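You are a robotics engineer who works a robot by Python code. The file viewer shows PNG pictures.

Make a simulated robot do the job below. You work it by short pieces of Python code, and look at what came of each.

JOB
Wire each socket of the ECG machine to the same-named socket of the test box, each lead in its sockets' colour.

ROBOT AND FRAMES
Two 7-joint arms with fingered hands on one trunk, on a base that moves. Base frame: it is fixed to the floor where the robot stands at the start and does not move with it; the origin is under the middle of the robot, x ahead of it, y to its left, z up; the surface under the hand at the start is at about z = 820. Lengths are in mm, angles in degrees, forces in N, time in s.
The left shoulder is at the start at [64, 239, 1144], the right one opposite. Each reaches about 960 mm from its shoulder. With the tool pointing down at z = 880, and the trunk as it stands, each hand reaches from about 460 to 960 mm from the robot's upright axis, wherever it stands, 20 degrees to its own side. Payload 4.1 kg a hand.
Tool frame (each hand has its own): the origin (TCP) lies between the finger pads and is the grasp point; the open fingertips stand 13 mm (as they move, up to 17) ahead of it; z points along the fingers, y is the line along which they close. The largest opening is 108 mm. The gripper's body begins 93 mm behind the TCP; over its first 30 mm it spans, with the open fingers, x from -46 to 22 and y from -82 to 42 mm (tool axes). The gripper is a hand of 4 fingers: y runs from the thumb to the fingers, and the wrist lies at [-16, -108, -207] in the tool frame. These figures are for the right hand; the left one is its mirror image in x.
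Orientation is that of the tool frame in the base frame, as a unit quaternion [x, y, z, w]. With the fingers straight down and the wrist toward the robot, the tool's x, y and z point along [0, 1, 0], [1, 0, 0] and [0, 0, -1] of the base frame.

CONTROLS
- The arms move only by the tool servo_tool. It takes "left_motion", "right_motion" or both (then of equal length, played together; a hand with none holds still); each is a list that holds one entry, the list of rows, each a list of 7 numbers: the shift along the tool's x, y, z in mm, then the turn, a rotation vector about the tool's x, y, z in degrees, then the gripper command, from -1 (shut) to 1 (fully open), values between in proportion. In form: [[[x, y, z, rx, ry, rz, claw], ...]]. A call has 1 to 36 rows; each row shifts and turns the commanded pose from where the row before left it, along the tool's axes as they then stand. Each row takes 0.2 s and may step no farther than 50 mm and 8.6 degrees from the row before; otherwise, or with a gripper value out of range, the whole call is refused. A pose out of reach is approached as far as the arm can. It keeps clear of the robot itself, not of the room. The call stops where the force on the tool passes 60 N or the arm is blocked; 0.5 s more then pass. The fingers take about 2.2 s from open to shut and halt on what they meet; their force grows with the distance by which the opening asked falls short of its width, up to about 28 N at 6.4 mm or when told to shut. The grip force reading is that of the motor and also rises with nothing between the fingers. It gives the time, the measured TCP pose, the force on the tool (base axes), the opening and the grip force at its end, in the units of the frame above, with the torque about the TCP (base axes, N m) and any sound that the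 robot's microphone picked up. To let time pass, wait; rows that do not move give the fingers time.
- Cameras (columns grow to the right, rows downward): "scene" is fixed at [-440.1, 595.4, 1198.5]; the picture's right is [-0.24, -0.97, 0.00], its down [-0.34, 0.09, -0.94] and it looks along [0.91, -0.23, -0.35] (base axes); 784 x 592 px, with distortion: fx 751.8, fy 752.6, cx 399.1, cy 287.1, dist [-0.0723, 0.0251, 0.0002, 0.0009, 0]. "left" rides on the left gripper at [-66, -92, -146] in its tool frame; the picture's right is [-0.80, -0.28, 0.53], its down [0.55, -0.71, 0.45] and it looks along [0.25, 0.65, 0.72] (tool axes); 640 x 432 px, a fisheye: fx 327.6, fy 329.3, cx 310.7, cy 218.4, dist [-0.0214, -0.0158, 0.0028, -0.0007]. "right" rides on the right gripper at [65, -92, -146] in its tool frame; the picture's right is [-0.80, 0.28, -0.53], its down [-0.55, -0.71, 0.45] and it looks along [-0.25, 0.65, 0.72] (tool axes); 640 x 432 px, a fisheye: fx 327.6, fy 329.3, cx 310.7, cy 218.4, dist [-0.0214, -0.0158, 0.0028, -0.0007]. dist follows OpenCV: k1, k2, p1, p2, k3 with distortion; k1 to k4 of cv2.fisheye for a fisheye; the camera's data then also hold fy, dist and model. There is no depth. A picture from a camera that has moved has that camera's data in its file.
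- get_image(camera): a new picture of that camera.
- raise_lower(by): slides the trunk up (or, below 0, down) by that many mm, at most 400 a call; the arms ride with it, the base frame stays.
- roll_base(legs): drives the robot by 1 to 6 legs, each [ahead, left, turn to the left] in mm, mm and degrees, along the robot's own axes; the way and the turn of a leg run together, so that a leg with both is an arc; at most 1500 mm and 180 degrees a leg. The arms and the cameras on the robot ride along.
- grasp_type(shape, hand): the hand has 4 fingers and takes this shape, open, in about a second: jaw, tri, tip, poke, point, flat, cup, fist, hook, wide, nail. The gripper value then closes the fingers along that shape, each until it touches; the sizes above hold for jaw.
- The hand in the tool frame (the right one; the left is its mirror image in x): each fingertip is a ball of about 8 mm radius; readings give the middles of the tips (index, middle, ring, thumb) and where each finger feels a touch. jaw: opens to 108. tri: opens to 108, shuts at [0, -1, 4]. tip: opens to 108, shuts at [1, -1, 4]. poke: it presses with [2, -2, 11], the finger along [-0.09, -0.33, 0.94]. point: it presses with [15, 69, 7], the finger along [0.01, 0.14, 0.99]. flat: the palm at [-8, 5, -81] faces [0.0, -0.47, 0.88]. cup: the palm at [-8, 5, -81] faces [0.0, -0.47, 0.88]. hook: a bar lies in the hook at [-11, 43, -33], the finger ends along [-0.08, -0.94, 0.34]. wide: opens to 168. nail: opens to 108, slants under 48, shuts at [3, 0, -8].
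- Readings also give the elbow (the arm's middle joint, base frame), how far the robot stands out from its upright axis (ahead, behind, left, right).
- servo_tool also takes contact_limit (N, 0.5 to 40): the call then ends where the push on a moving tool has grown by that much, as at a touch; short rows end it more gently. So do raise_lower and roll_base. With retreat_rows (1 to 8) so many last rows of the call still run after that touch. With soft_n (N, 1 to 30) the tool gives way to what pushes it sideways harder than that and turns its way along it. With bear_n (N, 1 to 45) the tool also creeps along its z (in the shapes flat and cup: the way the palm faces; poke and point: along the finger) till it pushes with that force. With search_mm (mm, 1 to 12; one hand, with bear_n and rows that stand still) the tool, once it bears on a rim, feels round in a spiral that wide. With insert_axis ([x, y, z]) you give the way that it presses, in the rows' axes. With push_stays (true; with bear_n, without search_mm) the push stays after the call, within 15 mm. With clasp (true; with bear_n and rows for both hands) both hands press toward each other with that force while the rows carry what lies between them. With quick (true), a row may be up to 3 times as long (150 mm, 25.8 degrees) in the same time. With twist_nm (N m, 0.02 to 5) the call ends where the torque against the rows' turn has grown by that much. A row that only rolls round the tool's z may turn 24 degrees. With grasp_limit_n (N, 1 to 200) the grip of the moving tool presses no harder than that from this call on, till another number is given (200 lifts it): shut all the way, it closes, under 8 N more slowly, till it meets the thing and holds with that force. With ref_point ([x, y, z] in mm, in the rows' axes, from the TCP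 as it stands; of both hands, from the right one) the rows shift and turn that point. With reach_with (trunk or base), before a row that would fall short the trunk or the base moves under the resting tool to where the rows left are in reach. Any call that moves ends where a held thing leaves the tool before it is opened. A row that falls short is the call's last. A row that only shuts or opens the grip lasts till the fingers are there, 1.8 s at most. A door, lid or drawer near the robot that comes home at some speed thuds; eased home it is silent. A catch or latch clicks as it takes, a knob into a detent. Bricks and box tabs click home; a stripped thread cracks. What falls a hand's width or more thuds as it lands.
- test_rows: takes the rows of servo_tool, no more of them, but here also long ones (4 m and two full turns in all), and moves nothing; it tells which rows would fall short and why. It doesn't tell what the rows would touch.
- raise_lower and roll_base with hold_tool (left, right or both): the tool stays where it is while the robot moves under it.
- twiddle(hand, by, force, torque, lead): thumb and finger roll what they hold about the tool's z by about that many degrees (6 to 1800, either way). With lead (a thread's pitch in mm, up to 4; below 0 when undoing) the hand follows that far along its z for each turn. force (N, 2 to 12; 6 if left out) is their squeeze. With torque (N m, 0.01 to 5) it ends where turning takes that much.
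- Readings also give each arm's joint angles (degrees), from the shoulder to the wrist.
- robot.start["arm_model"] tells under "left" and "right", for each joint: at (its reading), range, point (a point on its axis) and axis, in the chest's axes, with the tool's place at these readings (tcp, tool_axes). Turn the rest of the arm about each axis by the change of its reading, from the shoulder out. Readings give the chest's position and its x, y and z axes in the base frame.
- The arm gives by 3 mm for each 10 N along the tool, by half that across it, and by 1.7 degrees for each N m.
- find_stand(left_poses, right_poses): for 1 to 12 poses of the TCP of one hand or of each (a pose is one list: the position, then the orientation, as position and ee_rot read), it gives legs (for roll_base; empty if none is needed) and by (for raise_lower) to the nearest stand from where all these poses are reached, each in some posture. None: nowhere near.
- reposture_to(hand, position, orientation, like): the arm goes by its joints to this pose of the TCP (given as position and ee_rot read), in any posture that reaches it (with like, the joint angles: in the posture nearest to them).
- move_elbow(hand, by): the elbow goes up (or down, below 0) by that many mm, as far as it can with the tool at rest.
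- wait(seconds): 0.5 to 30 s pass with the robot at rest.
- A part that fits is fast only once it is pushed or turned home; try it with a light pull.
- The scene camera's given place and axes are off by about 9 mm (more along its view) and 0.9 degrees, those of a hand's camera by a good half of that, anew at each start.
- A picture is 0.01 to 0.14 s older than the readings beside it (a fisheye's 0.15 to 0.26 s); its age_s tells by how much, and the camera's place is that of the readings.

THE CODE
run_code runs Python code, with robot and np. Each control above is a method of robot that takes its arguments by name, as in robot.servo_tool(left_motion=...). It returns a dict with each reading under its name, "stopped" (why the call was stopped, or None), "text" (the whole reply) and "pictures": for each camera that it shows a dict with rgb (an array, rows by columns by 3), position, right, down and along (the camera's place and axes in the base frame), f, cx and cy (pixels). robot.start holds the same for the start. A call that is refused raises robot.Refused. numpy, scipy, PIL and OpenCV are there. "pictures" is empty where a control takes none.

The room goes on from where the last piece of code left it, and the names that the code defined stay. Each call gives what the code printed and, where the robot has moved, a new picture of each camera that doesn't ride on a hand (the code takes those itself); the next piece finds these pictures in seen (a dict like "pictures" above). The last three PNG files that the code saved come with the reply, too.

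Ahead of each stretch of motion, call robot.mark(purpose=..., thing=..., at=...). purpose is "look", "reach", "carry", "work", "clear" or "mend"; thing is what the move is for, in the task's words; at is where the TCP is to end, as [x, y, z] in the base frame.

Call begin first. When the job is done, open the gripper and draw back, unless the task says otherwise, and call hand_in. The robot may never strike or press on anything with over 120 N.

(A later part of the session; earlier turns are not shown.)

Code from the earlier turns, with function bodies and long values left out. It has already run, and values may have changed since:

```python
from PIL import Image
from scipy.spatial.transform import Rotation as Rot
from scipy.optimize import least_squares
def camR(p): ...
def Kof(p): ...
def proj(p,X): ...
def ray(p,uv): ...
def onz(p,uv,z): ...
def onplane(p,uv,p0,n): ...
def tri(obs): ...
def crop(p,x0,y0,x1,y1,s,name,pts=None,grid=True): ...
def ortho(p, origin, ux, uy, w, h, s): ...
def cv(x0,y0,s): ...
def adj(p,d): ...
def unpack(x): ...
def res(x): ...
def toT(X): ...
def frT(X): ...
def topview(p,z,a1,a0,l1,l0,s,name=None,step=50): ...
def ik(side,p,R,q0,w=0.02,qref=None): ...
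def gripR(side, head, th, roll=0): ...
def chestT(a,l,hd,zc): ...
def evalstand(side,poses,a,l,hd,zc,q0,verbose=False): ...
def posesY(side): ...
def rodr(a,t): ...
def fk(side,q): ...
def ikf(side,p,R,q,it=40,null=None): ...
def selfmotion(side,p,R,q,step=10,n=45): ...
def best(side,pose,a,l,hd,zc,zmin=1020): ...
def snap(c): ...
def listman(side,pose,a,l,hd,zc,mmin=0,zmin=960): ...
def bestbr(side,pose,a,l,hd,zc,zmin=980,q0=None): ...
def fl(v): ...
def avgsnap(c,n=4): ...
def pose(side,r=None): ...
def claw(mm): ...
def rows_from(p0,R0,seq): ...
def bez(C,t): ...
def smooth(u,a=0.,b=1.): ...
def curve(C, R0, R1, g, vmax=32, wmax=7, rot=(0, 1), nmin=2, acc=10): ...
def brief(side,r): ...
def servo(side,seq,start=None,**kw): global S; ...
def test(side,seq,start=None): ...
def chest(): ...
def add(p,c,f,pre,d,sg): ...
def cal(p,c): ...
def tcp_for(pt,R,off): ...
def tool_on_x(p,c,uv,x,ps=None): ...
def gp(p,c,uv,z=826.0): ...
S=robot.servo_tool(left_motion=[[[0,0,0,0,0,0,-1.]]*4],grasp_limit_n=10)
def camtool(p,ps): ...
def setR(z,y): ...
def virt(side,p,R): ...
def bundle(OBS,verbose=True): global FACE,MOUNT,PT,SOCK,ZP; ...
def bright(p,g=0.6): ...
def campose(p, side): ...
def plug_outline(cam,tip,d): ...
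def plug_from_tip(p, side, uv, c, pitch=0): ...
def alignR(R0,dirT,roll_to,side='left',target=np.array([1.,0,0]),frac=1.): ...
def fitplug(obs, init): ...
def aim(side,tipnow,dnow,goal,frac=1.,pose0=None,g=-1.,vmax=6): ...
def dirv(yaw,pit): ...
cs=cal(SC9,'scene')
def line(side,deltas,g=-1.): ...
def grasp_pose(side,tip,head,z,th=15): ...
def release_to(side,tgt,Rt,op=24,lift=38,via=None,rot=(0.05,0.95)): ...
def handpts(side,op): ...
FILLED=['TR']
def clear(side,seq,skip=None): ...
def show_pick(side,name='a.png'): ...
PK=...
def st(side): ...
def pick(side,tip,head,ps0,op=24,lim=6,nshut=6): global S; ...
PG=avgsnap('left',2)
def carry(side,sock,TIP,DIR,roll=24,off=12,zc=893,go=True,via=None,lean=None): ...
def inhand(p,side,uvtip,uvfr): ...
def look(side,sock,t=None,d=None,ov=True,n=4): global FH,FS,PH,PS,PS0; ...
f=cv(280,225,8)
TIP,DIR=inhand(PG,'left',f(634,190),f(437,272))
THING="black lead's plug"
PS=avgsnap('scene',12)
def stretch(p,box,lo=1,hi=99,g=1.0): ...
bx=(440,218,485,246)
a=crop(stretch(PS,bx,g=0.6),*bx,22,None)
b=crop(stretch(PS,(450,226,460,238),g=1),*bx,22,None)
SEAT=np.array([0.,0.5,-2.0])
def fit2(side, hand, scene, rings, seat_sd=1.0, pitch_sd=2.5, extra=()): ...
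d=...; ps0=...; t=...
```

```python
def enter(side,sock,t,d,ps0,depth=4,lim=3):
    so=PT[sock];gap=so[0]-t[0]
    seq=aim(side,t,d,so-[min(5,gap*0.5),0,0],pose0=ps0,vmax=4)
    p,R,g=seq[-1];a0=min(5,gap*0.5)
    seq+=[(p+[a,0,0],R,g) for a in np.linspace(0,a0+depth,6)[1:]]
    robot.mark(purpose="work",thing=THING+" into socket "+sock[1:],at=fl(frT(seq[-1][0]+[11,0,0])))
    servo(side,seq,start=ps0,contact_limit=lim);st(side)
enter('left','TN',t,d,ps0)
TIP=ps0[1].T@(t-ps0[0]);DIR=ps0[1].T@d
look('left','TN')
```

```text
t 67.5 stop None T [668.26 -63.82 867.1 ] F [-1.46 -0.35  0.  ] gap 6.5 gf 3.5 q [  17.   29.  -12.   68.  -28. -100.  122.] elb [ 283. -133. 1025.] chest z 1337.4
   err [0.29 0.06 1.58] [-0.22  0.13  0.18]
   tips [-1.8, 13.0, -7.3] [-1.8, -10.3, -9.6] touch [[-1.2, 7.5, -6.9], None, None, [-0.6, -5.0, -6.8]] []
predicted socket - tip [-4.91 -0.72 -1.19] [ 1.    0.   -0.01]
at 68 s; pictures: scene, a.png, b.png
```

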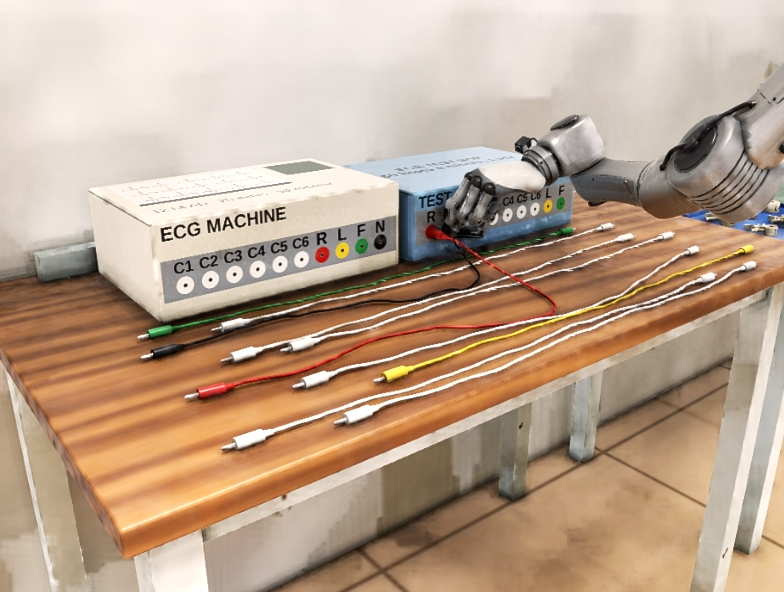

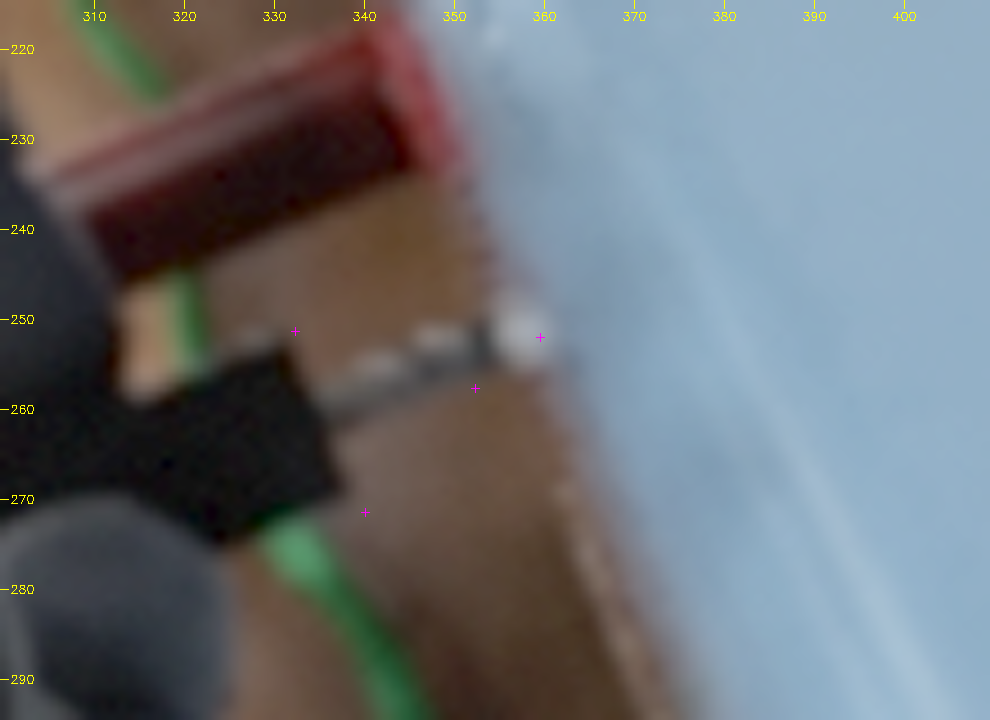

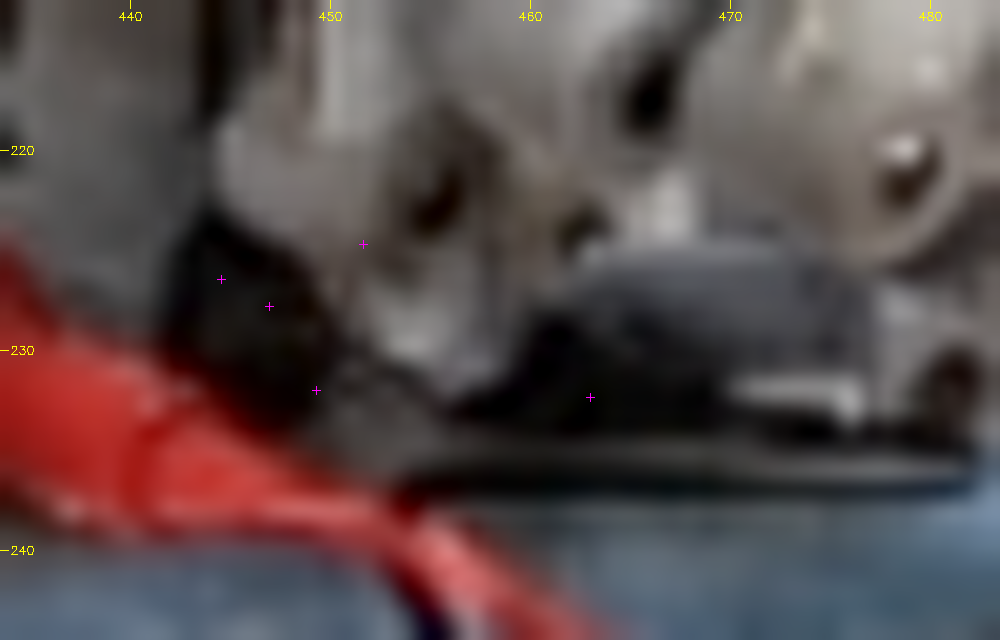

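```python
def press(side,dist=17,lim=11):
    seq=line(side,[[0.5,0,0],[1,0,0]]+[[a,0,0] for a in np.linspace(1,dist,8)[1:]]+[[dist,0,0]])
    servo(side,seq,contact_limit=lim,grasp_limit_n=20);st(side)
    return 'heard' in S['text']
def tug(side,want=3.0):
    F=-toT(S[side+'_ft_force'])[0];b=max(F,0)/2.4+want/2.2
    seq=line(side,[[-b*0.6,0,0]]+[[-b,0,0]]*3)
    servo(side,seq);st(side);print('   mean',toT(S[side+'_mean force']))
if press('left'): tug('left')
```

```text
t 70.0 stop stopped in row 10 (left hand): the force on the tool changed by as much as was asked; the commanded pose now lies on the row's line, as far along as the tool got T [679.97 -61.72 866.  ] F [-4.5  1.2  0.8] gap 4.8 gf 20.5 q [ 19.  29. -12.  64. -28. -98. 123.] elb [ 293. -139. 1031.] chest z 1337.4
   err [-5.29  2.09 -1.1 ] [ 0.31 -0.04  0.41]
   tips [-6.7, 10.3, -7.9] [-1.7, -8.2, -8.8] touch [[-7.4, 7.1, -4.0], None, None, [-1.9, -4.4, -3.8]] ['heard: snap']
t 71.3 stop None T [679.44 -62.69 866.2 ] F [3.26 0.22 0.3 ] gap 5.0 gf 20.1 q [ 18.  29. -12.  65. -28. -98. 123.] elb [ 289. -137. 1028.] chest z 1338.0
   err [ 2.71 -0.97  0.2 ] [0. 0. 0.]
   tips [-6.7, 10.3, -7.9] [-1.7, -8.2, -8.8] touch [[-7.2, 7.0, -3.3], None, None, [-2.5, -3.6, -4.2]] []
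   mean [3.02 0.59 0.95]
at 71 s; pictures: scene
```

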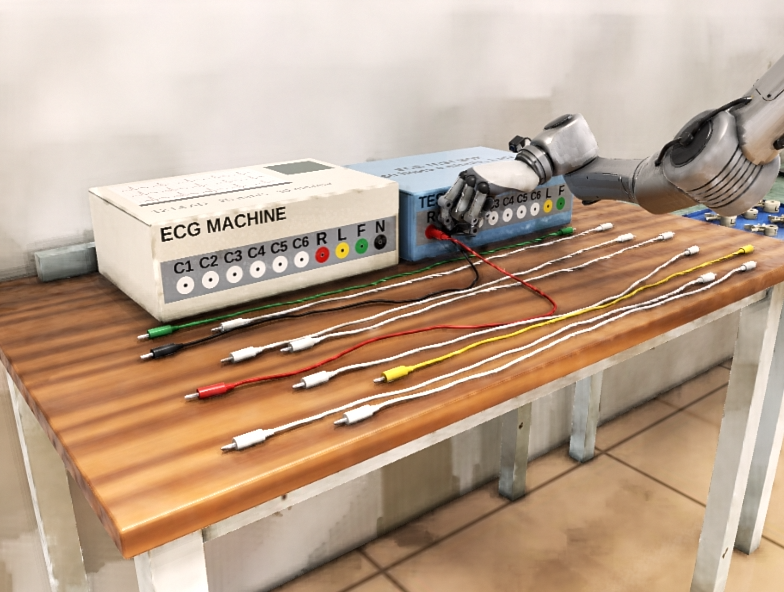

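```python
def goto_next(side,sock,tip,head,newthing,op=24,via=None,z=845,force=False):
    global THING,PK,FK
    tgt,Rp=grasp_pose(side,tip,head,z)
    seq=release_to(side,tgt,Rp,op=op,via=via)
    cl=clear(side,seq,sock);tx=test(side,seq).split('\n')[0];print(len(seq),cl,tx)
    if not force and not(cl['box'][0]>-1 and 'every row' in tx):return False
    robot.mark(purpose="clear",thing=THING+" in socket "+sock[1:],at=fl(frT(seq[4][0])))
    servo(side,seq[:5])
    if sock not in FILLED:FILLED.append(sock)
    THING=newthing
    robot.mark(purpose="reach",thing=THING,at=fl(frT(tgt)))
    servo(side,seq[5:],start=seq[4][:2])
    PK=avgsnap(side,2);x0=270 if side=='left' else 215
    crop(bright(PK,.8),x0,220,x0+140,320,6,'a.png',pts=plug_outline(cal(PK,side),np.r_[tip[:2],825.6],dirv(head,0))[:3]);FK=cv(x0,220,6)
    SCx=avgsnap('scene',3);u=proj(cs,frT(PT[sock]))[0];crop(SCx,u[0]-35,u[1]-22,u[0]+45,u[1]+28,8,'b.png',pts=proj(cs,frT([PT[sock],PT[sock]-[28.3,0,0]])))
    return True
goto_next('left','TN',PT['tw6'],-90,"white lead's plug")
```

```text
26 {'box': (np.float64(4.3), 'tIP1', 0), 'plug': (np.float64(9.0), 'itip', 2, 'TR')} every row is in reach
t 72.8 stop None T [676.69 -67.49 875.9 ] F [ 0.17 -0.62  0.7 ] gap 24.6 gf 0.0 q [  18.   29.  -12.   68.  -28. -100.  121.] elb [ 292. -140. 1029.] chest z 1338.0
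   err [-0.29  0.89 -2.56] [-0.08  0.26  0.02]
t 77.4 stop None T [ 364.23 -395.46  847.2 ] F [-0.38  0.38  1.  ] gap 24.3 gf 0.1 q [-18.  26. -37. 128. -19. -71.  71.] elb [ 48. -64. 992.] chest z 1337.8
   err [-1.18  2.25  2.2 ] [0.12 0.29 0.03]
at 77 s; pictures: scene, a.png, b.png
```

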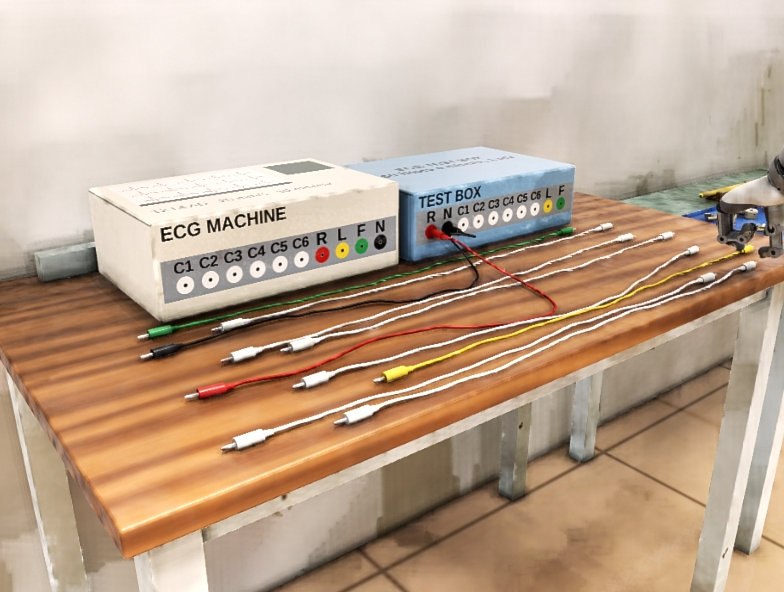

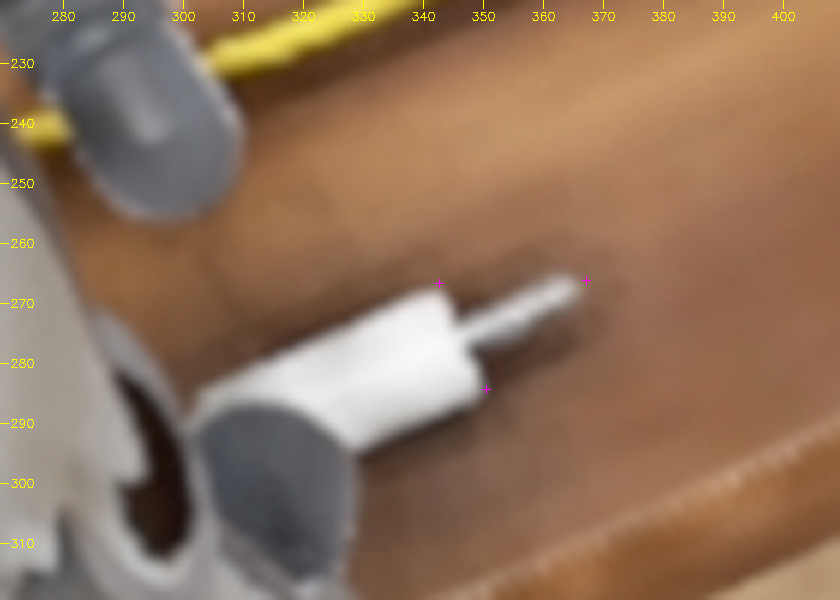

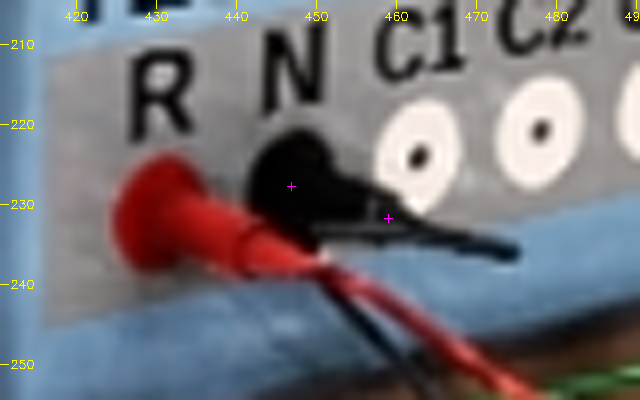

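```python
TIP0=np.array([-31.3,-0.6,6.5]);DIR0=np.array([-0.965,-0.05,0.26]);DIR0/=np.linalg.norm(DIR0)
def pick_carry(side,uvtip,uvfr,sock,head=None,roll=24,off=12,op=24,**kw):
    global TIP,DIR,PG
    tip=gp(PK,side,uvtip,825.6);fr=gp(PK,side,uvfr,825.6);h=np.degrees(np.arctan2(*(tip-fr)[[1,0]]));print(tip,fr,h)
    if head is None:head=h
    tip=fr+dirv(head,0)*14.7
    pick(side,tip,head,campose(PK,side),op=op)
    PG=avgsnap(side,2);x0=280 if side=='left' else 245
    crop(bright(PG,.8),x0,225,x0+100,295,5,'c.png')
    ok=6.0<S[side+'_finger_gap']<10.5 and S[side+'_grasp_force']>2.5
    sg=np.array([1,1,1.]) if side=='left' else np.array([-1,1,1.])
    TIP=TIP0*sg;DIR=DIR0*sg
    if ok and carry(side,sock,TIP,DIR,roll=roll,off=off,**kw):look(side,sock)
pick_carry('left',FK(583,283),FK(460,340),'TC1',head=-90)
```

```text
[ 365.18 -429.04  825.6 ] [ 365.1  -415.05  825.6 ] -89.680563034421
t 78.7 stop None T [ 364.74 -398.3   820.1 ] F [-0.16 -0.37 -0.1 ] gap 24.3 gf 0.1 q [-18.  24. -37. 124. -20. -66.  72.] elb [ 43. -67. 995.] chest z 1337.8
   err [-0.37 -0.3  -1.4 ] [-0.2  -0.08 -0.09]
t 81.0 stop None T [ 364.89 -400.45  820.  ] F [0.43 0.25 3.9 ] gap 7.9 gf 3.2 q [-18.  24. -37. 123. -20. -65.  72.] elb [ 43. -66. 991.] chest z 1337.8
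   tips [-3.4, 11.9, -7.7] [-2.2, -11.8, -8.9] touch [[-1.5, 5.9, -5.2], None, None, [0.3, -6.2, -4.9]] []
28 {'box': (np.float64(25.3), 'cam', 27), 'plug': (np.float64(16.5), 'itip', 27, 'TN')} every row is in reach
t 87.1 stop None T [650.77 -96.45 865.2 ] F [ 0.02  0.54 -0.4 ] gap 8.2 gf 3.4 q [ 17.  17.   2.  69. -46. -96. 114.] elb [ 257. -197.  998.] chest z 1337.6
   err [-1.06  1.39 -0.61] [-0.02 -0.01  0.03]
   tips [-2.6, 11.2, -8.5] [-2.2, -11.8, -8.9] touch [[-1.1, 6.5, -6.1], None, None, [-1.2, -5.7, -6.3]] []
predicted socket - tip [11.48 -2.47 -0.  ] [ 1. -0. -0.]
at 87 s; pictures: scene, c.png, a.png, b.png
```

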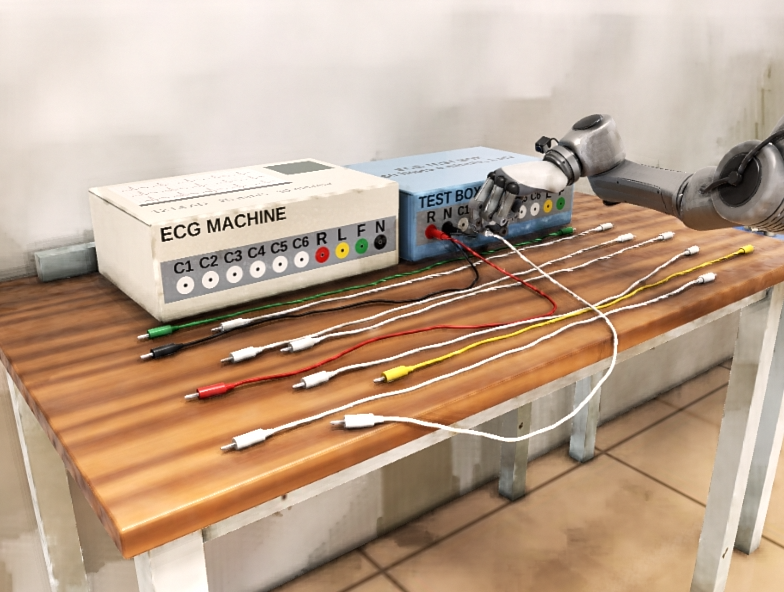

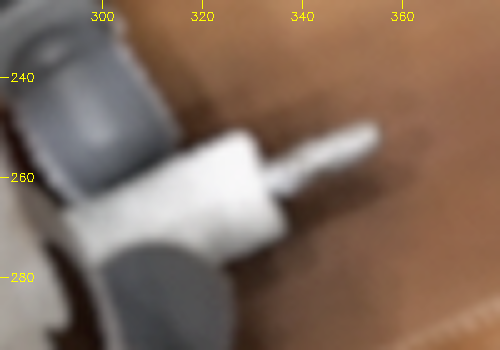

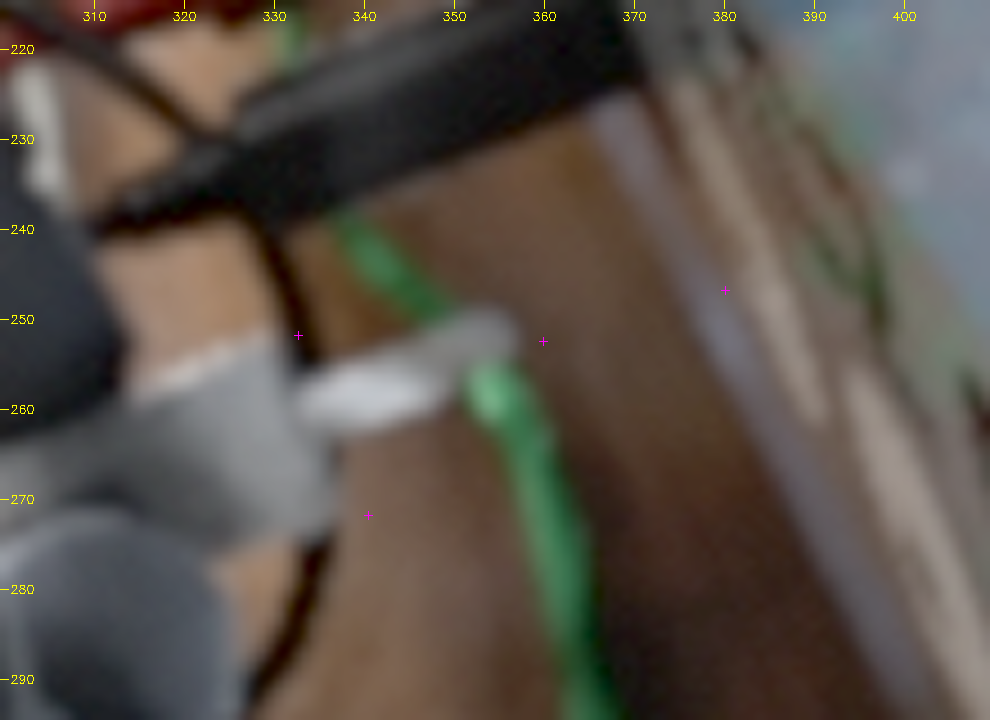

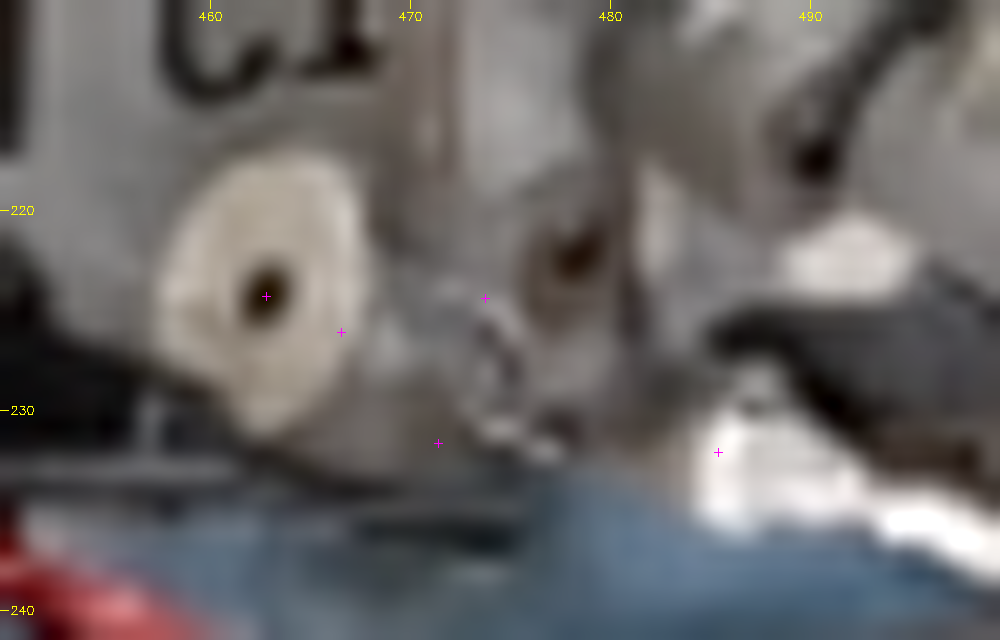

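```python
from scipy.ndimage import map_coordinates, gaussian_filter
def ringscore(img,n):
    a=img.astype(float);k=n[1:]
    if k=='R':return a[...,0]-a[...,1]
    if k=='L':return (a[...,0]+a[...,1])/2-a[...,2]
    if k=='F':return a[...,1]-(a[...,0]+a[...,2])/2
    if k=='N':return -a.mean(2)
    return a.mean(2)
def findring(p,side,n,rad=7):
    c=cal(p,side);sc=ringscore(p['rgb'],n)
    g=np.array([(0,y,z) for y in np.arange(-17,17.1,1.) for z in np.arange(-17,17.1,1.)]);r=np.hypot(g[:,1],g[:,2])
    uv=proj(c,frT(PT[n]+g));u0=proj(c,frT(PT[n]))[0]
    if uv[:,1].max()>440 or uv[:,1].min()<0:return None
    vr=PT[n]-toT(c['position']);e=np.array([0,vr[2],-vr[1]]);e/=np.linalg.norm(e);se=np.abs(g@e)
    inn=r<10.5;out=(r>12.5)&(r<17)
    w=inn/inn.sum()-out/out.sum()
    end=(np.abs(g@np.cross(e,[1,0,0]))<6);w2=(inn&end&(se>6))/(inn&end&(se>6)).sum()-(out&end)/(out&end).sum()
    w=w+w2
    def S_(d):return w@map_coordinates(sc,[uv[:,1]+d[1],uv[:,0]+d[0]],order=1,mode='nearest')
    ds=[(a,b) for a in np.arange(-rad,rad+.1,1.) for b in np.arange(-rad,rad+.1,1.)];d=np.array(max(ds,key=S_))
    ds=[d+(a,b) for a in np.arange(-1,1.1,.2) for b in np.arange(-1,1.1,.2)];d=np.array(max(ds,key=S_))
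    return u0+d,d,S_(d)
def rings(side,names,show=True):
    o={}
    for n in names:
        r=findring(PH,side,n)
        if r is not None:print('ring',n,r[1],round(r[2],1));o[n]=r[0]
    if show:
        x0=340 if side=='left' else 160
        crop(bright(PH,.55),x0,200,x0+120,432,4,'c.png',pts=list(o.values()))
    return o
rg=rings('left',['TC1','TC2','TC3','TC4']);print(FH(742,252))
hand=[(0,FH(517,330),.8),(14.7,FH(305,432),.5)]
t,d,ps0=fit2('left',hand,[],rg);print(PT['TC1']-t)
t,d,ps0=fit2('left',hand,[(43,FS(745,465),.8),(14.7,FS(492,378),1.)],rg);print(PT['TC1']-t)
PS=avgsnap('scene',10);cs=cal(PS,'scene')
bx=(455,212,500,242);a=crop(stretch(PS,bx,g=0.8),*bx,20,None);b=crop(stretch(PS,bx,g=0.8),*bx,20,None,pts=np.r_[plug_outline(cs,t,d)[:3],proj(cs,frT([t-d*43,t-d*43-[0,0,6],t-d*43+[0,0,6],t-d*53]))]);Image.fromarray(np.vstack([a,b])).save('b.png')
```

```text
ring TC1 [ 3.2 -3.8] 58.2
ring TC2 [ 4. -5.] 71.6
ring TC3 [ 4.4 -6.4] 97.2
[382.   242.56]
tip [680.57 -95.07 867.54] yaw,pitch [3.61 1.48] cam off [-2.51 -1.2  -0.86] sd [0.31 1.74 1.18 2.97 1.81] 
res [ 0.2  0.1 -0.2 -0.1 -0.1 -0.4 -0.5  0.2  0.1  0.7 -2.5 -1.2 -0.9 -0.2  0.2  0. ] 
in tool [-30.21   0.88   6.33] [-0.97  0.02  0.26] seat [ 0.    0.26 -1.82]
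[15.16 -2.62  0.38]
tip [680.7  -95.42 867.56] yaw,pitch [1.92 1.19] cam off [-2.47 -1.09 -0.93] sd [0.3  1.37 0.93 2.48 1.57] 
res [ 0.5  0.4 -0.1 -0.6  1.2  0.6  0.6  0.6 -0.2 -0.4 -0.6  0.3  0.1  0.9 -2.5 -1.1 -0.9  0.3  0.1 -0.1] 
in tool [-30.35   0.49   6.08] [-0.97 -0.01  0.25] seat [ 0.    0.78 -1.86]
[15.03 -2.27  0.36]
at 87 s; pictures: c.png, b.png
```

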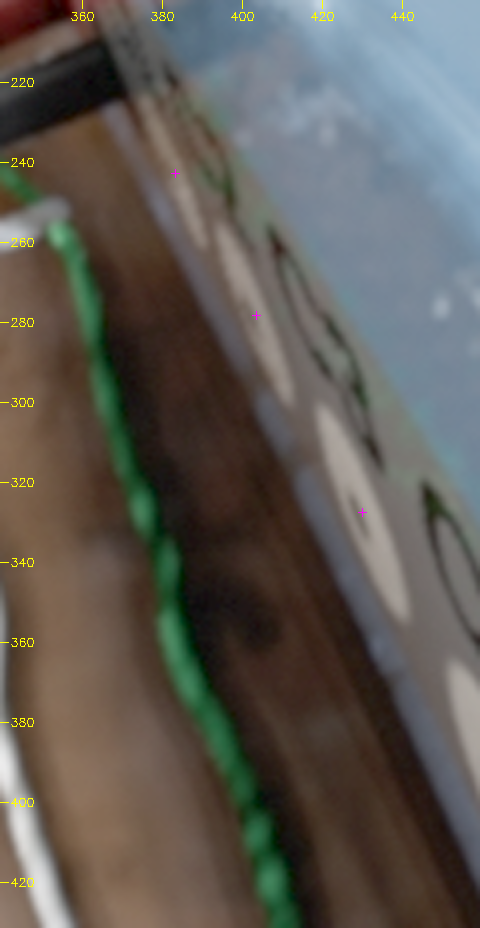

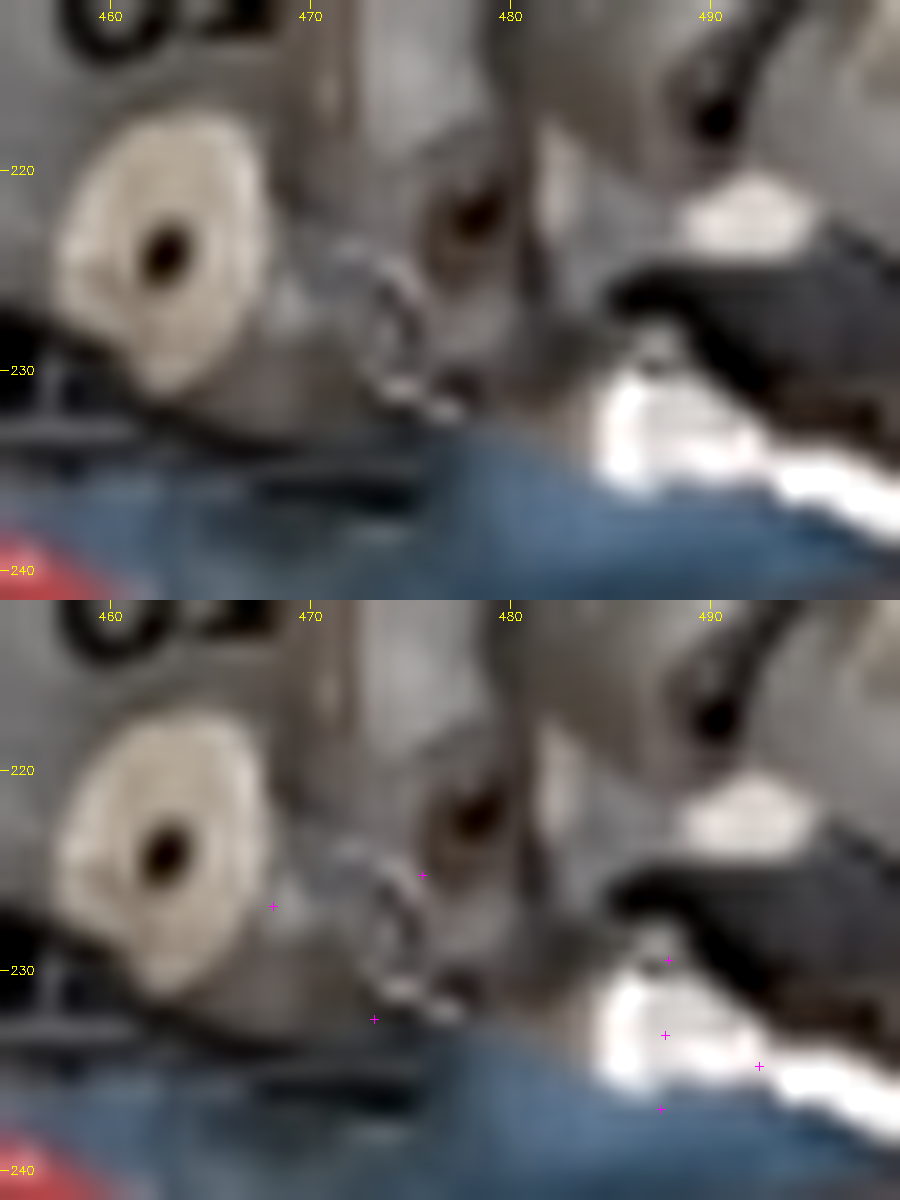

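```python
def unbias(rg,side):
    s=1 if side=='left' else -1
    return {n:u+np.array([-0.9*s,0.4]) for n,u in rg.items()}
rg=unbias(rg,'left')
t,d,ps0=fit2('left',hand,[(43,np.array([487,232.3]),.5),(14.7,np.array([474.5,228.0]),.6),(0,np.array([468,226.3]),1.)],rg,seat_sd=1.3);print(PT['TC1']-t)
def enter_check(side,sock,t,d,ps0,**kw):
    global TIP,DIR,PH
    enter(side,sock,t,d,ps0,**kw)
    TIP=ps0[1].T@(t-ps0[0]);DIR=ps0[1].T@d
    P0=PH;PH=avgsnap(side,2);x0=305 if side=='left' else 240
    ch=cal(PH,side);p0,R0=campose(PH,side);pts=plug_outline(ch,p0+R0@TIP,R0@DIR)[:3]
    a=crop(bright(P0,.55),x0,230,x0+75,285,7,None,pts=pts);b=crop(bright(PH,.55),x0,230,x0+75,285,7,None,pts=pts)
    Image.fromarray(np.hstack([a,b])).save('a.png')
enter_check('left','TC1',t,d,ps0,depth=4.5)
```

```text
tip [681.19 -96.25 868.04] yaw,pitch [0.75 0.74] cam off [-2.04 -1.27 -0.72] sd [0.29 0.92 0.63 1.83 1.24] 
res [ 0.8  0.6 -0.2 -1.   1.1  0.8  0.5  0.8  0.3  0.1  0.2 -0.3 -0.5  0.4 -0.2  1.  -2.  -1.3 -0.7  0.4 -0.3 -0.2] 
in tool [-30.53   0.     5.6 ] [-0.97 -0.03  0.25] seat [ 0.    0.98 -2.35]
[14.53 -1.44 -0.12]
t 89.3 stop None T [669.51 -96.   864.8 ] F [-1.74  0.76  1.2 ] gap 8.2 gf 3.3 q [ 20.  17.   2.  64. -45. -94. 114.] elb [ 279. -203. 1005.] chest z 1337.6
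   err [ 0.21  1.64 -0.65] [-0.27 -0.11  0.34]
   tips [-3.0, 11.7, -8.4] [-2.2, -11.8, -8.9] touch [[-2.3, 5.5, -5.9], None, None, [-1.4, -5.0, -7.8]] []
at 89 s; pictures: scene, a.png
```

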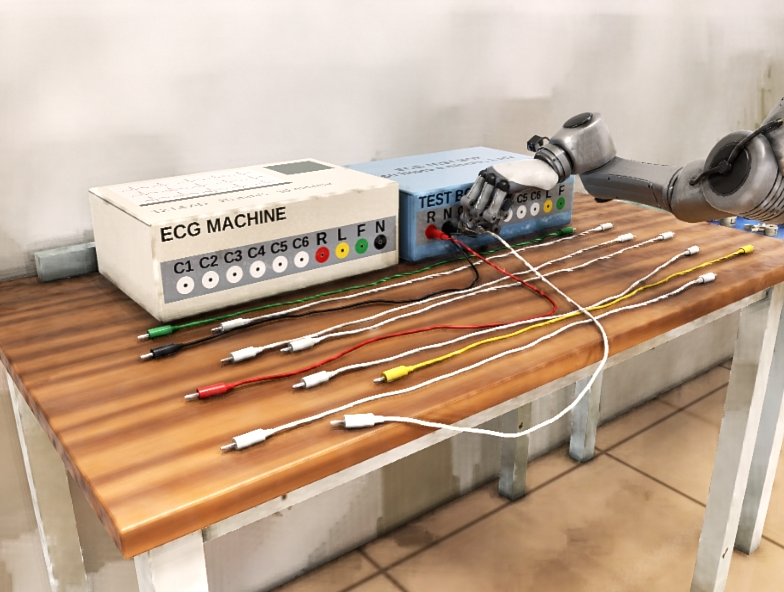

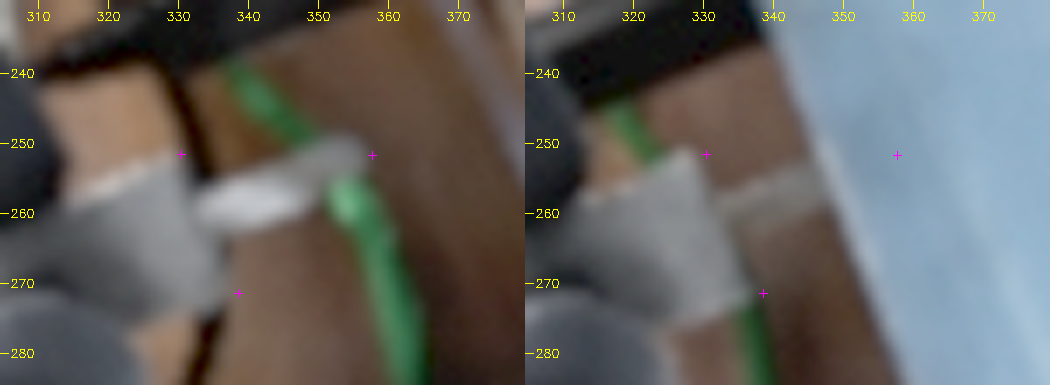

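```python
def finish(side,dist=15.5):
    if not press(side,dist=dist):print('no snap');return False
    a=pose(side)[0][0];tug(side)
    F=toT(S[side+'_mean force'])[0];moved=a-pose(side)[0][0];print('pull',F,'moved',moved)
    return F>1.2
if finish('left'): goto_next('left','TC1',PT['tw5']-[0,2,0],-90,"white lead's plug")
```

```text
t 91.9 stop None T [681.89 -95.61 866.4 ] F [-12.    2.5   1.4] gap 5.5 gf 20.0 q [ 22.  18.   2.  60. -45. -94. 115.] elb [ 291. -207. 1012.] chest z 1338.7
   err [-3.12  0.38  1.6 ] [0.14 0.17 0.17]
   tips [-5.1, 9.6, -8.1] [-2.5, -9.7, -8.4] touch [[-5.0, 6.2, -5.1], None, None, [-0.4, -4.0, -5.4]] ['heard: snap']
t 92.8 stop None T [680.72 -96.3  866.7 ] F [3.31 0.85 2.6 ] gap 5.4 gf 20.3 q [ 21.  18.   3.  62. -45. -94. 115.] elb [ 285. -205. 1012.] chest z 1337.2
   err [ 5.19 -0.69  0.3 ] [ 0.06 -0.33 -0.18]
   tips [-5.1, 9.6, -8.1] [-2.5, -9.7, -8.4] touch [[-6.0, 6.4, -4.5], None, None, [-0.4, -3.6, -5.3]] []
   mean [2.01 2.14 3.02]
pull 2.0142959254936965 moved 1.172873523991143
25 {'box': (np.float64(3.6), 'tIP1', 0), 'plug': (np.float64(8.9), 'itip', 2, 'TN')} every row is in reach
t 94.3 stop None T [ 676.3  -101.68  876.8 ] F [-0.18  0.08 -0.2 ] gap 24.8 gf 0.1 q [ 21.  17.   3.  64. -45. -95. 113.] elb [ 285. -204. 1009.] chest z 1336.6
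   err [-2.07  0.23 -2.22] [-0.19  0.28  0.01]
t 98.7 stop None T [ 371.9  -292.78  842.9 ] F [ 0.44 -0.74  0.4 ] gap 24.1 gf 0.1 q [-29.  28. -21. 131.  -7. -60.  59.] elb [  -7.  -20. 1030.] chest z 1338.6
   err [-3.13  1.2  -2.1 ] [ 0.02  0.18 -0.28]
at 99 s; pictures: scene, a.png, b.png
```

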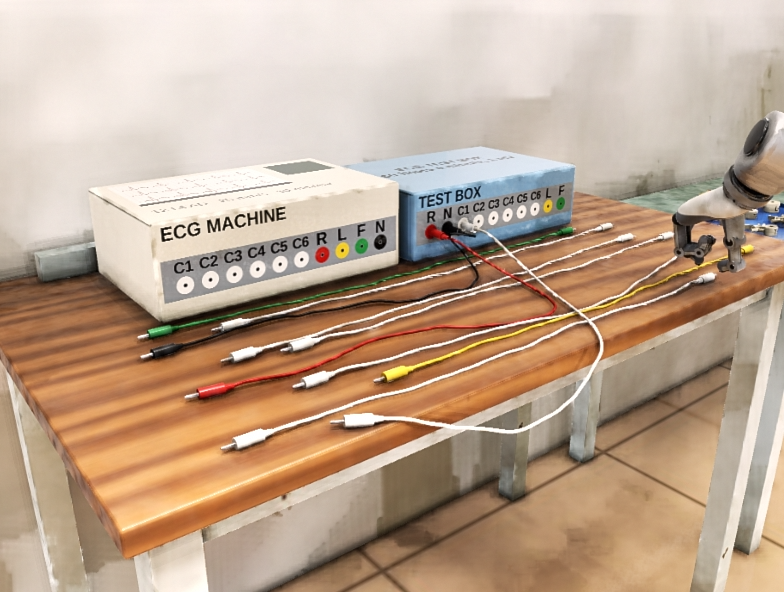

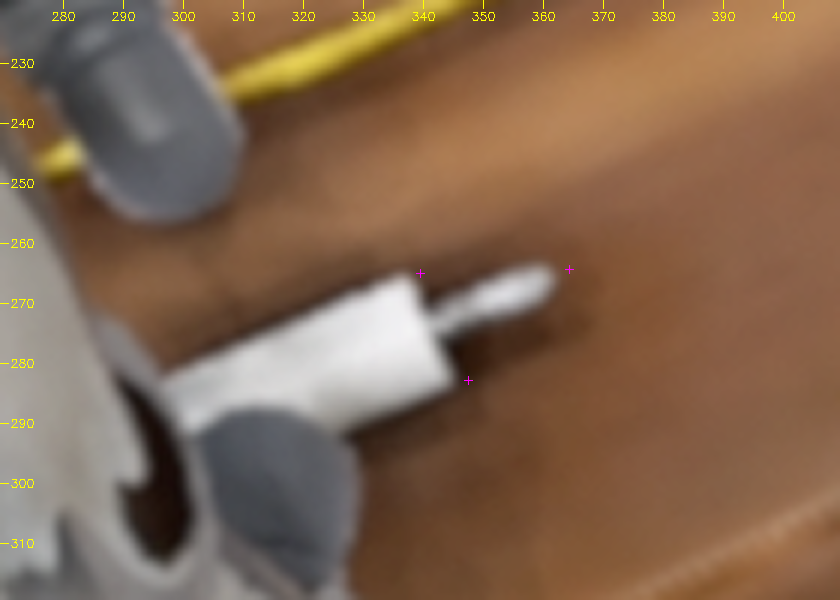

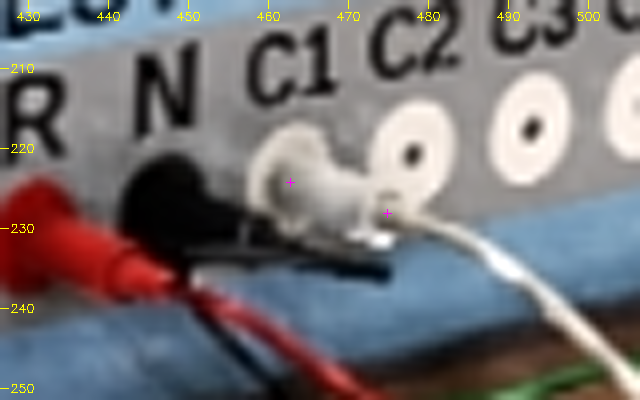

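```python
pick_carry('left',FK(556,277),FK(431,327),'TC2',head=-90,via=[585,-215,903])
rg=unbias(rings('left',['TC2','TC3','TC4'],show=False),'left')
```

```text
[ 374.84 -324.16  825.6 ] [ 375.64 -310.44  825.6 ] -93.3142548839822
t 100.0 stop None T [ 376.87 -293.63  822.4 ] F [ 0.5  -0.11  0.5 ] gap 24.1 gf 0.1 q [-28.  28. -21. 127.  -7. -56.  60.] elb [  -5.  -23. 1026.] chest z 1338.4
   err [ 1.23 -0.23  0.9 ] [-0.18  0.09 -0.01]
t 102.3 stop None T [ 375.15 -292.56  820.  ] F [ 0.43 -0.51  2.3 ] gap 9.3 gf 3.6 q [-28.  28. -21. 127.  -8. -56.  60.] elb [  -7.  -25. 1028.] chest z 1338.4
   tips [-3.2, 12.2, -7.6] [-1.8, -11.7, -8.9] touch [[-1.6, 6.7, -5.1], None, None, [0.3, -5.3, -6.8]] []
27 {'box': (np.float64(25.3), 'cam', 26), 'plug': (np.float64(16.5), 'itip', 26, 'TC1')} every row is in reach
t 108.2 stop None T [ 655.07 -133.12  864.1 ] F [-0.03 -0.31 -0.4 ] gap 7.8 gf 3.2 q [ 19.  15.  -0.  66. -46. -98. 117.] elb [ 270. -217.  999.] chest z 1339.3
   err [ 3.28 -1.23 -1.71] [0.12 0.16 0.2 ]
   tips [-3.2, 12.2, -7.6] [-1.8, -11.7, -8.9] touch [[-2.0, 6.4, -5.1], None, None, [-1.1, -4.7, -7.1]] []
predicted socket - tip [9.7  0.51 2.18] [ 1.  0. -0.]
ring TC2 [-4.2 -0.2] 13.2
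ring TC3 [-0.8 -7.4] 47.4
ring TC4 [ 1. -4.] 86.0
at 108 s; pictures: scene, c.png, a.png, b.png
```

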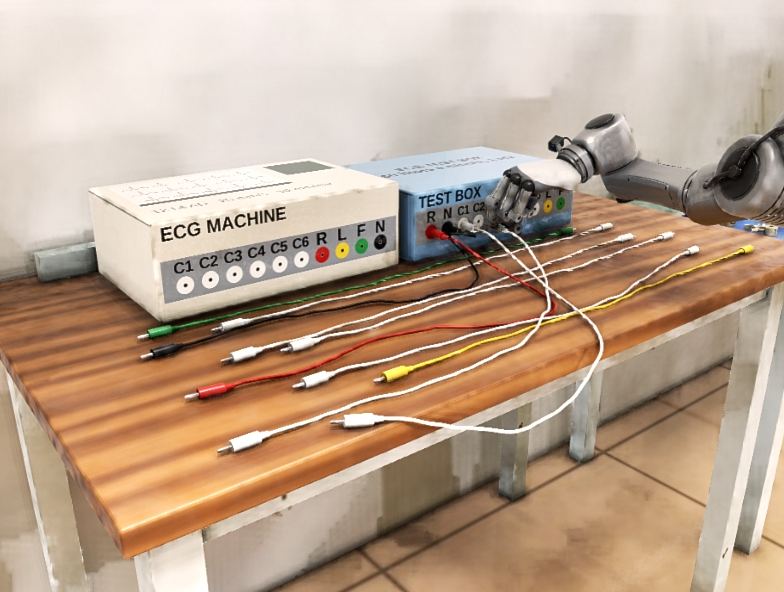

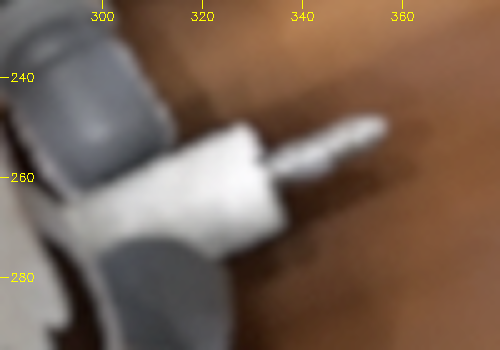

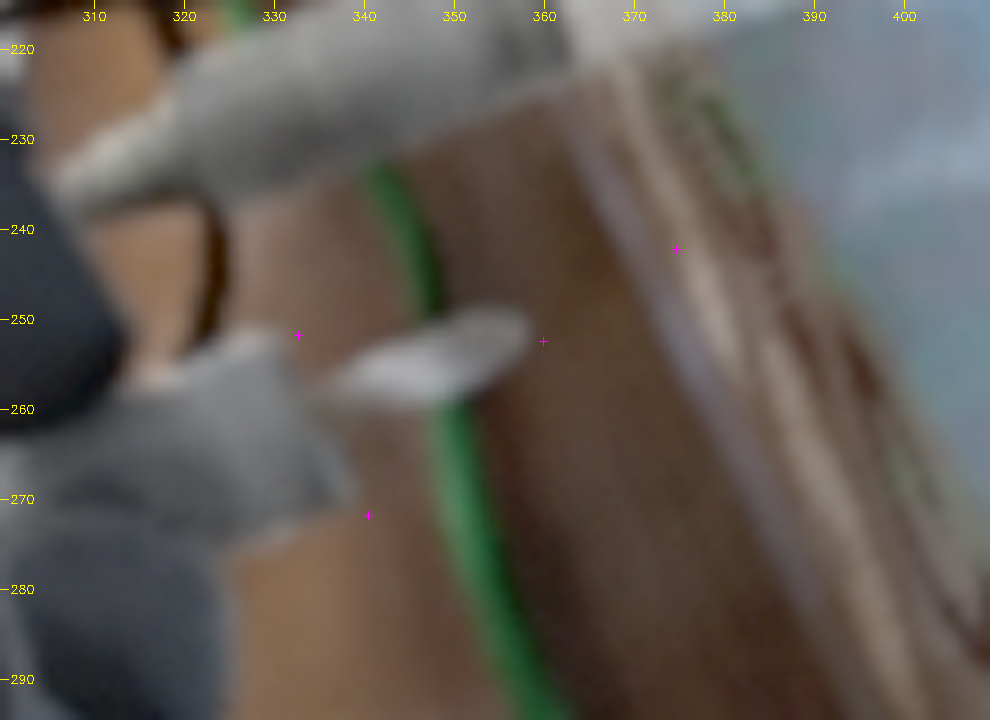

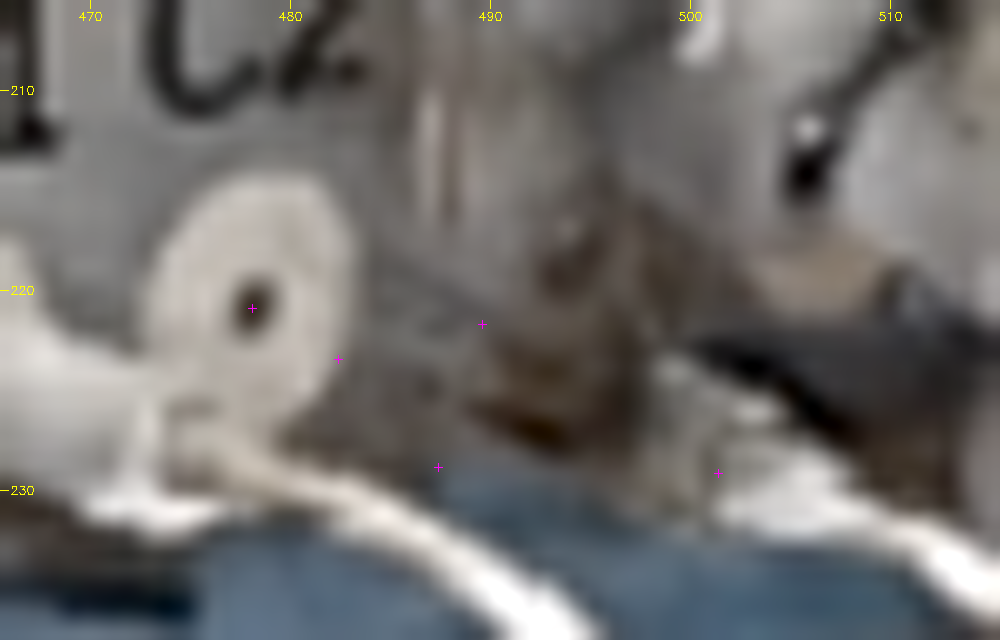

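```python
rg={'TC2':FH(682,228),'TC3':FH(840,552),'TC4':rg['TC4']}
hand=[(0,FH(532,325),.8),(14.7,FH(315,414),.5)]
t,d,ps0=fit2('left',hand,[],rg);print(PT['TC2']-t)
t,d,ps0=fit2('left',hand,[(43,FS(760,462),.6)],rg,seat_sd=1.2);print(PT['TC2']-t)
def sceneview(sock,t,d,n=10):
    global PS,FS
    PS=avgsnap('scene',n);cs=cal(PS,'scene');u=proj(cs,frT(PT[sock]))[0]
    bx=(int(u[0])-7,int(u[1])-9,int(u[0])+38,int(u[1])+16)
    a=crop(stretch(PS,bx,g=0.8),*bx,18,None);b=crop(stretch(PS,bx,g=0.8),*bx,18,None,pts=np.r_[plug_outline(cs,t,d)[:3],proj(cs,frT([t-d*43,t-d*43-[0,0,6],t-d*43+[0,0,6],t-d*53]))]);Image.fromarray(np.vstack([a,b])).save('b.png');FS=cv(bx[0],bx[1],18)
sceneview('TC2',t,d)
```

```text
tip [ 685.27 -132.21  866.14] yaw,pitch [2.13 0.53] cam off [-0.56 -1.05 -0.49] sd [0.3  1.79 1.2  2.96 1.8 ] 
res [ 0.1 -0.5  0.   0.5 -0.8  0.5  0.4 -1.   0.2  0.8 -0.6 -1.  -0.5  0.7 -0.4  0.1] 
in tool [-31.31   0.76   6.12] [-0.97 -0.01  0.26] seat [ 0.    1.2  -2.36]
[10.42  0.47  1.78]
tip [ 685.19 -132.6   866.55] yaw,pitch [3.35 0.14] cam off [-0.62 -1.37 -0.21] sd [0.3  1.77 1.18 2.77 1.67] 
res [-0.  -0.6 -0.1  0.7 -0.9  0.1 -0.7  0.7  0.5 -1.   0.2  0.5 -0.6 -1.4 -0.2  0.1 -0.8  0.4] 
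in tool [-31.32   0.76   5.97] [-0.96  0.    0.28] seat [ 0.    0.65 -3.01]
[10.5   0.86  1.37]
at 108 s; pictures: b.png
```

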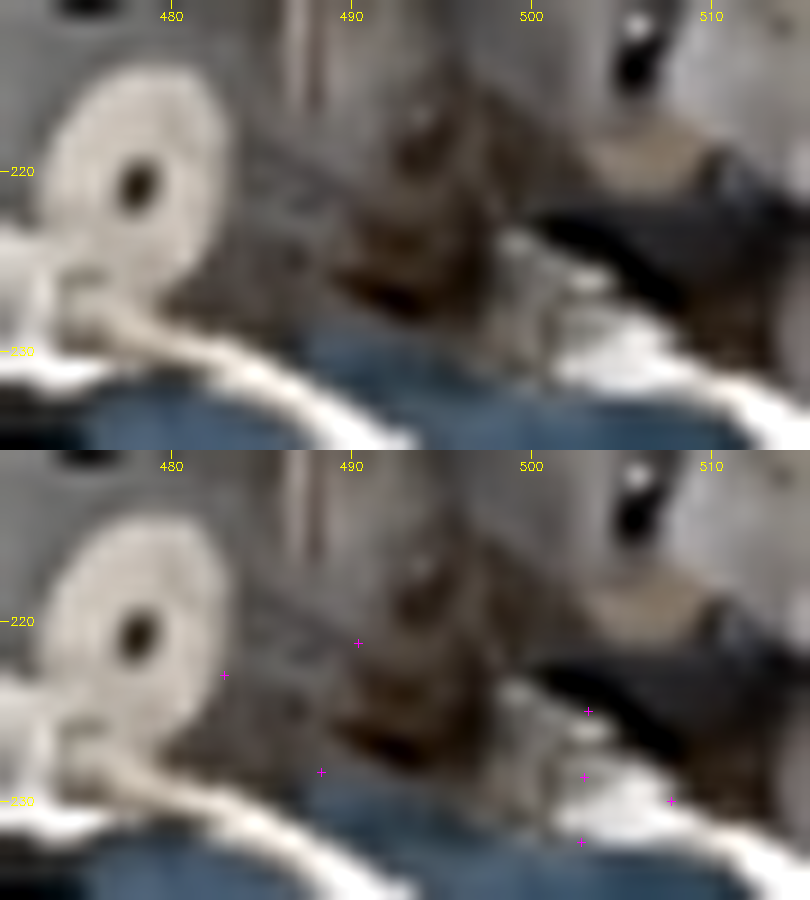

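```python
enter_check('left','TC2',t,d,ps0,depth=4.5)
```

```text
t 110.1 stop None T [ 667.16 -127.92  865.4 ] F [ 0.14 -0.17  0.2 ] gap 8.2 gf 3.1 q [ 19.  16.  -1.  66. -46. -96. 115.] elb [ 268. -214. 1002.] chest z 1339.3
   err [-1.28  3.23  0.39] [-0.18 -0.13  0.12]
   tips [-3.2, 12.2, -7.6] [-1.8, -11.7, -8.9] touch [[-1.2, 5.5, -5.2], None, None, [-1.6, -5.8, -6.7]] []
at 110 s; pictures: scene, a.png
```

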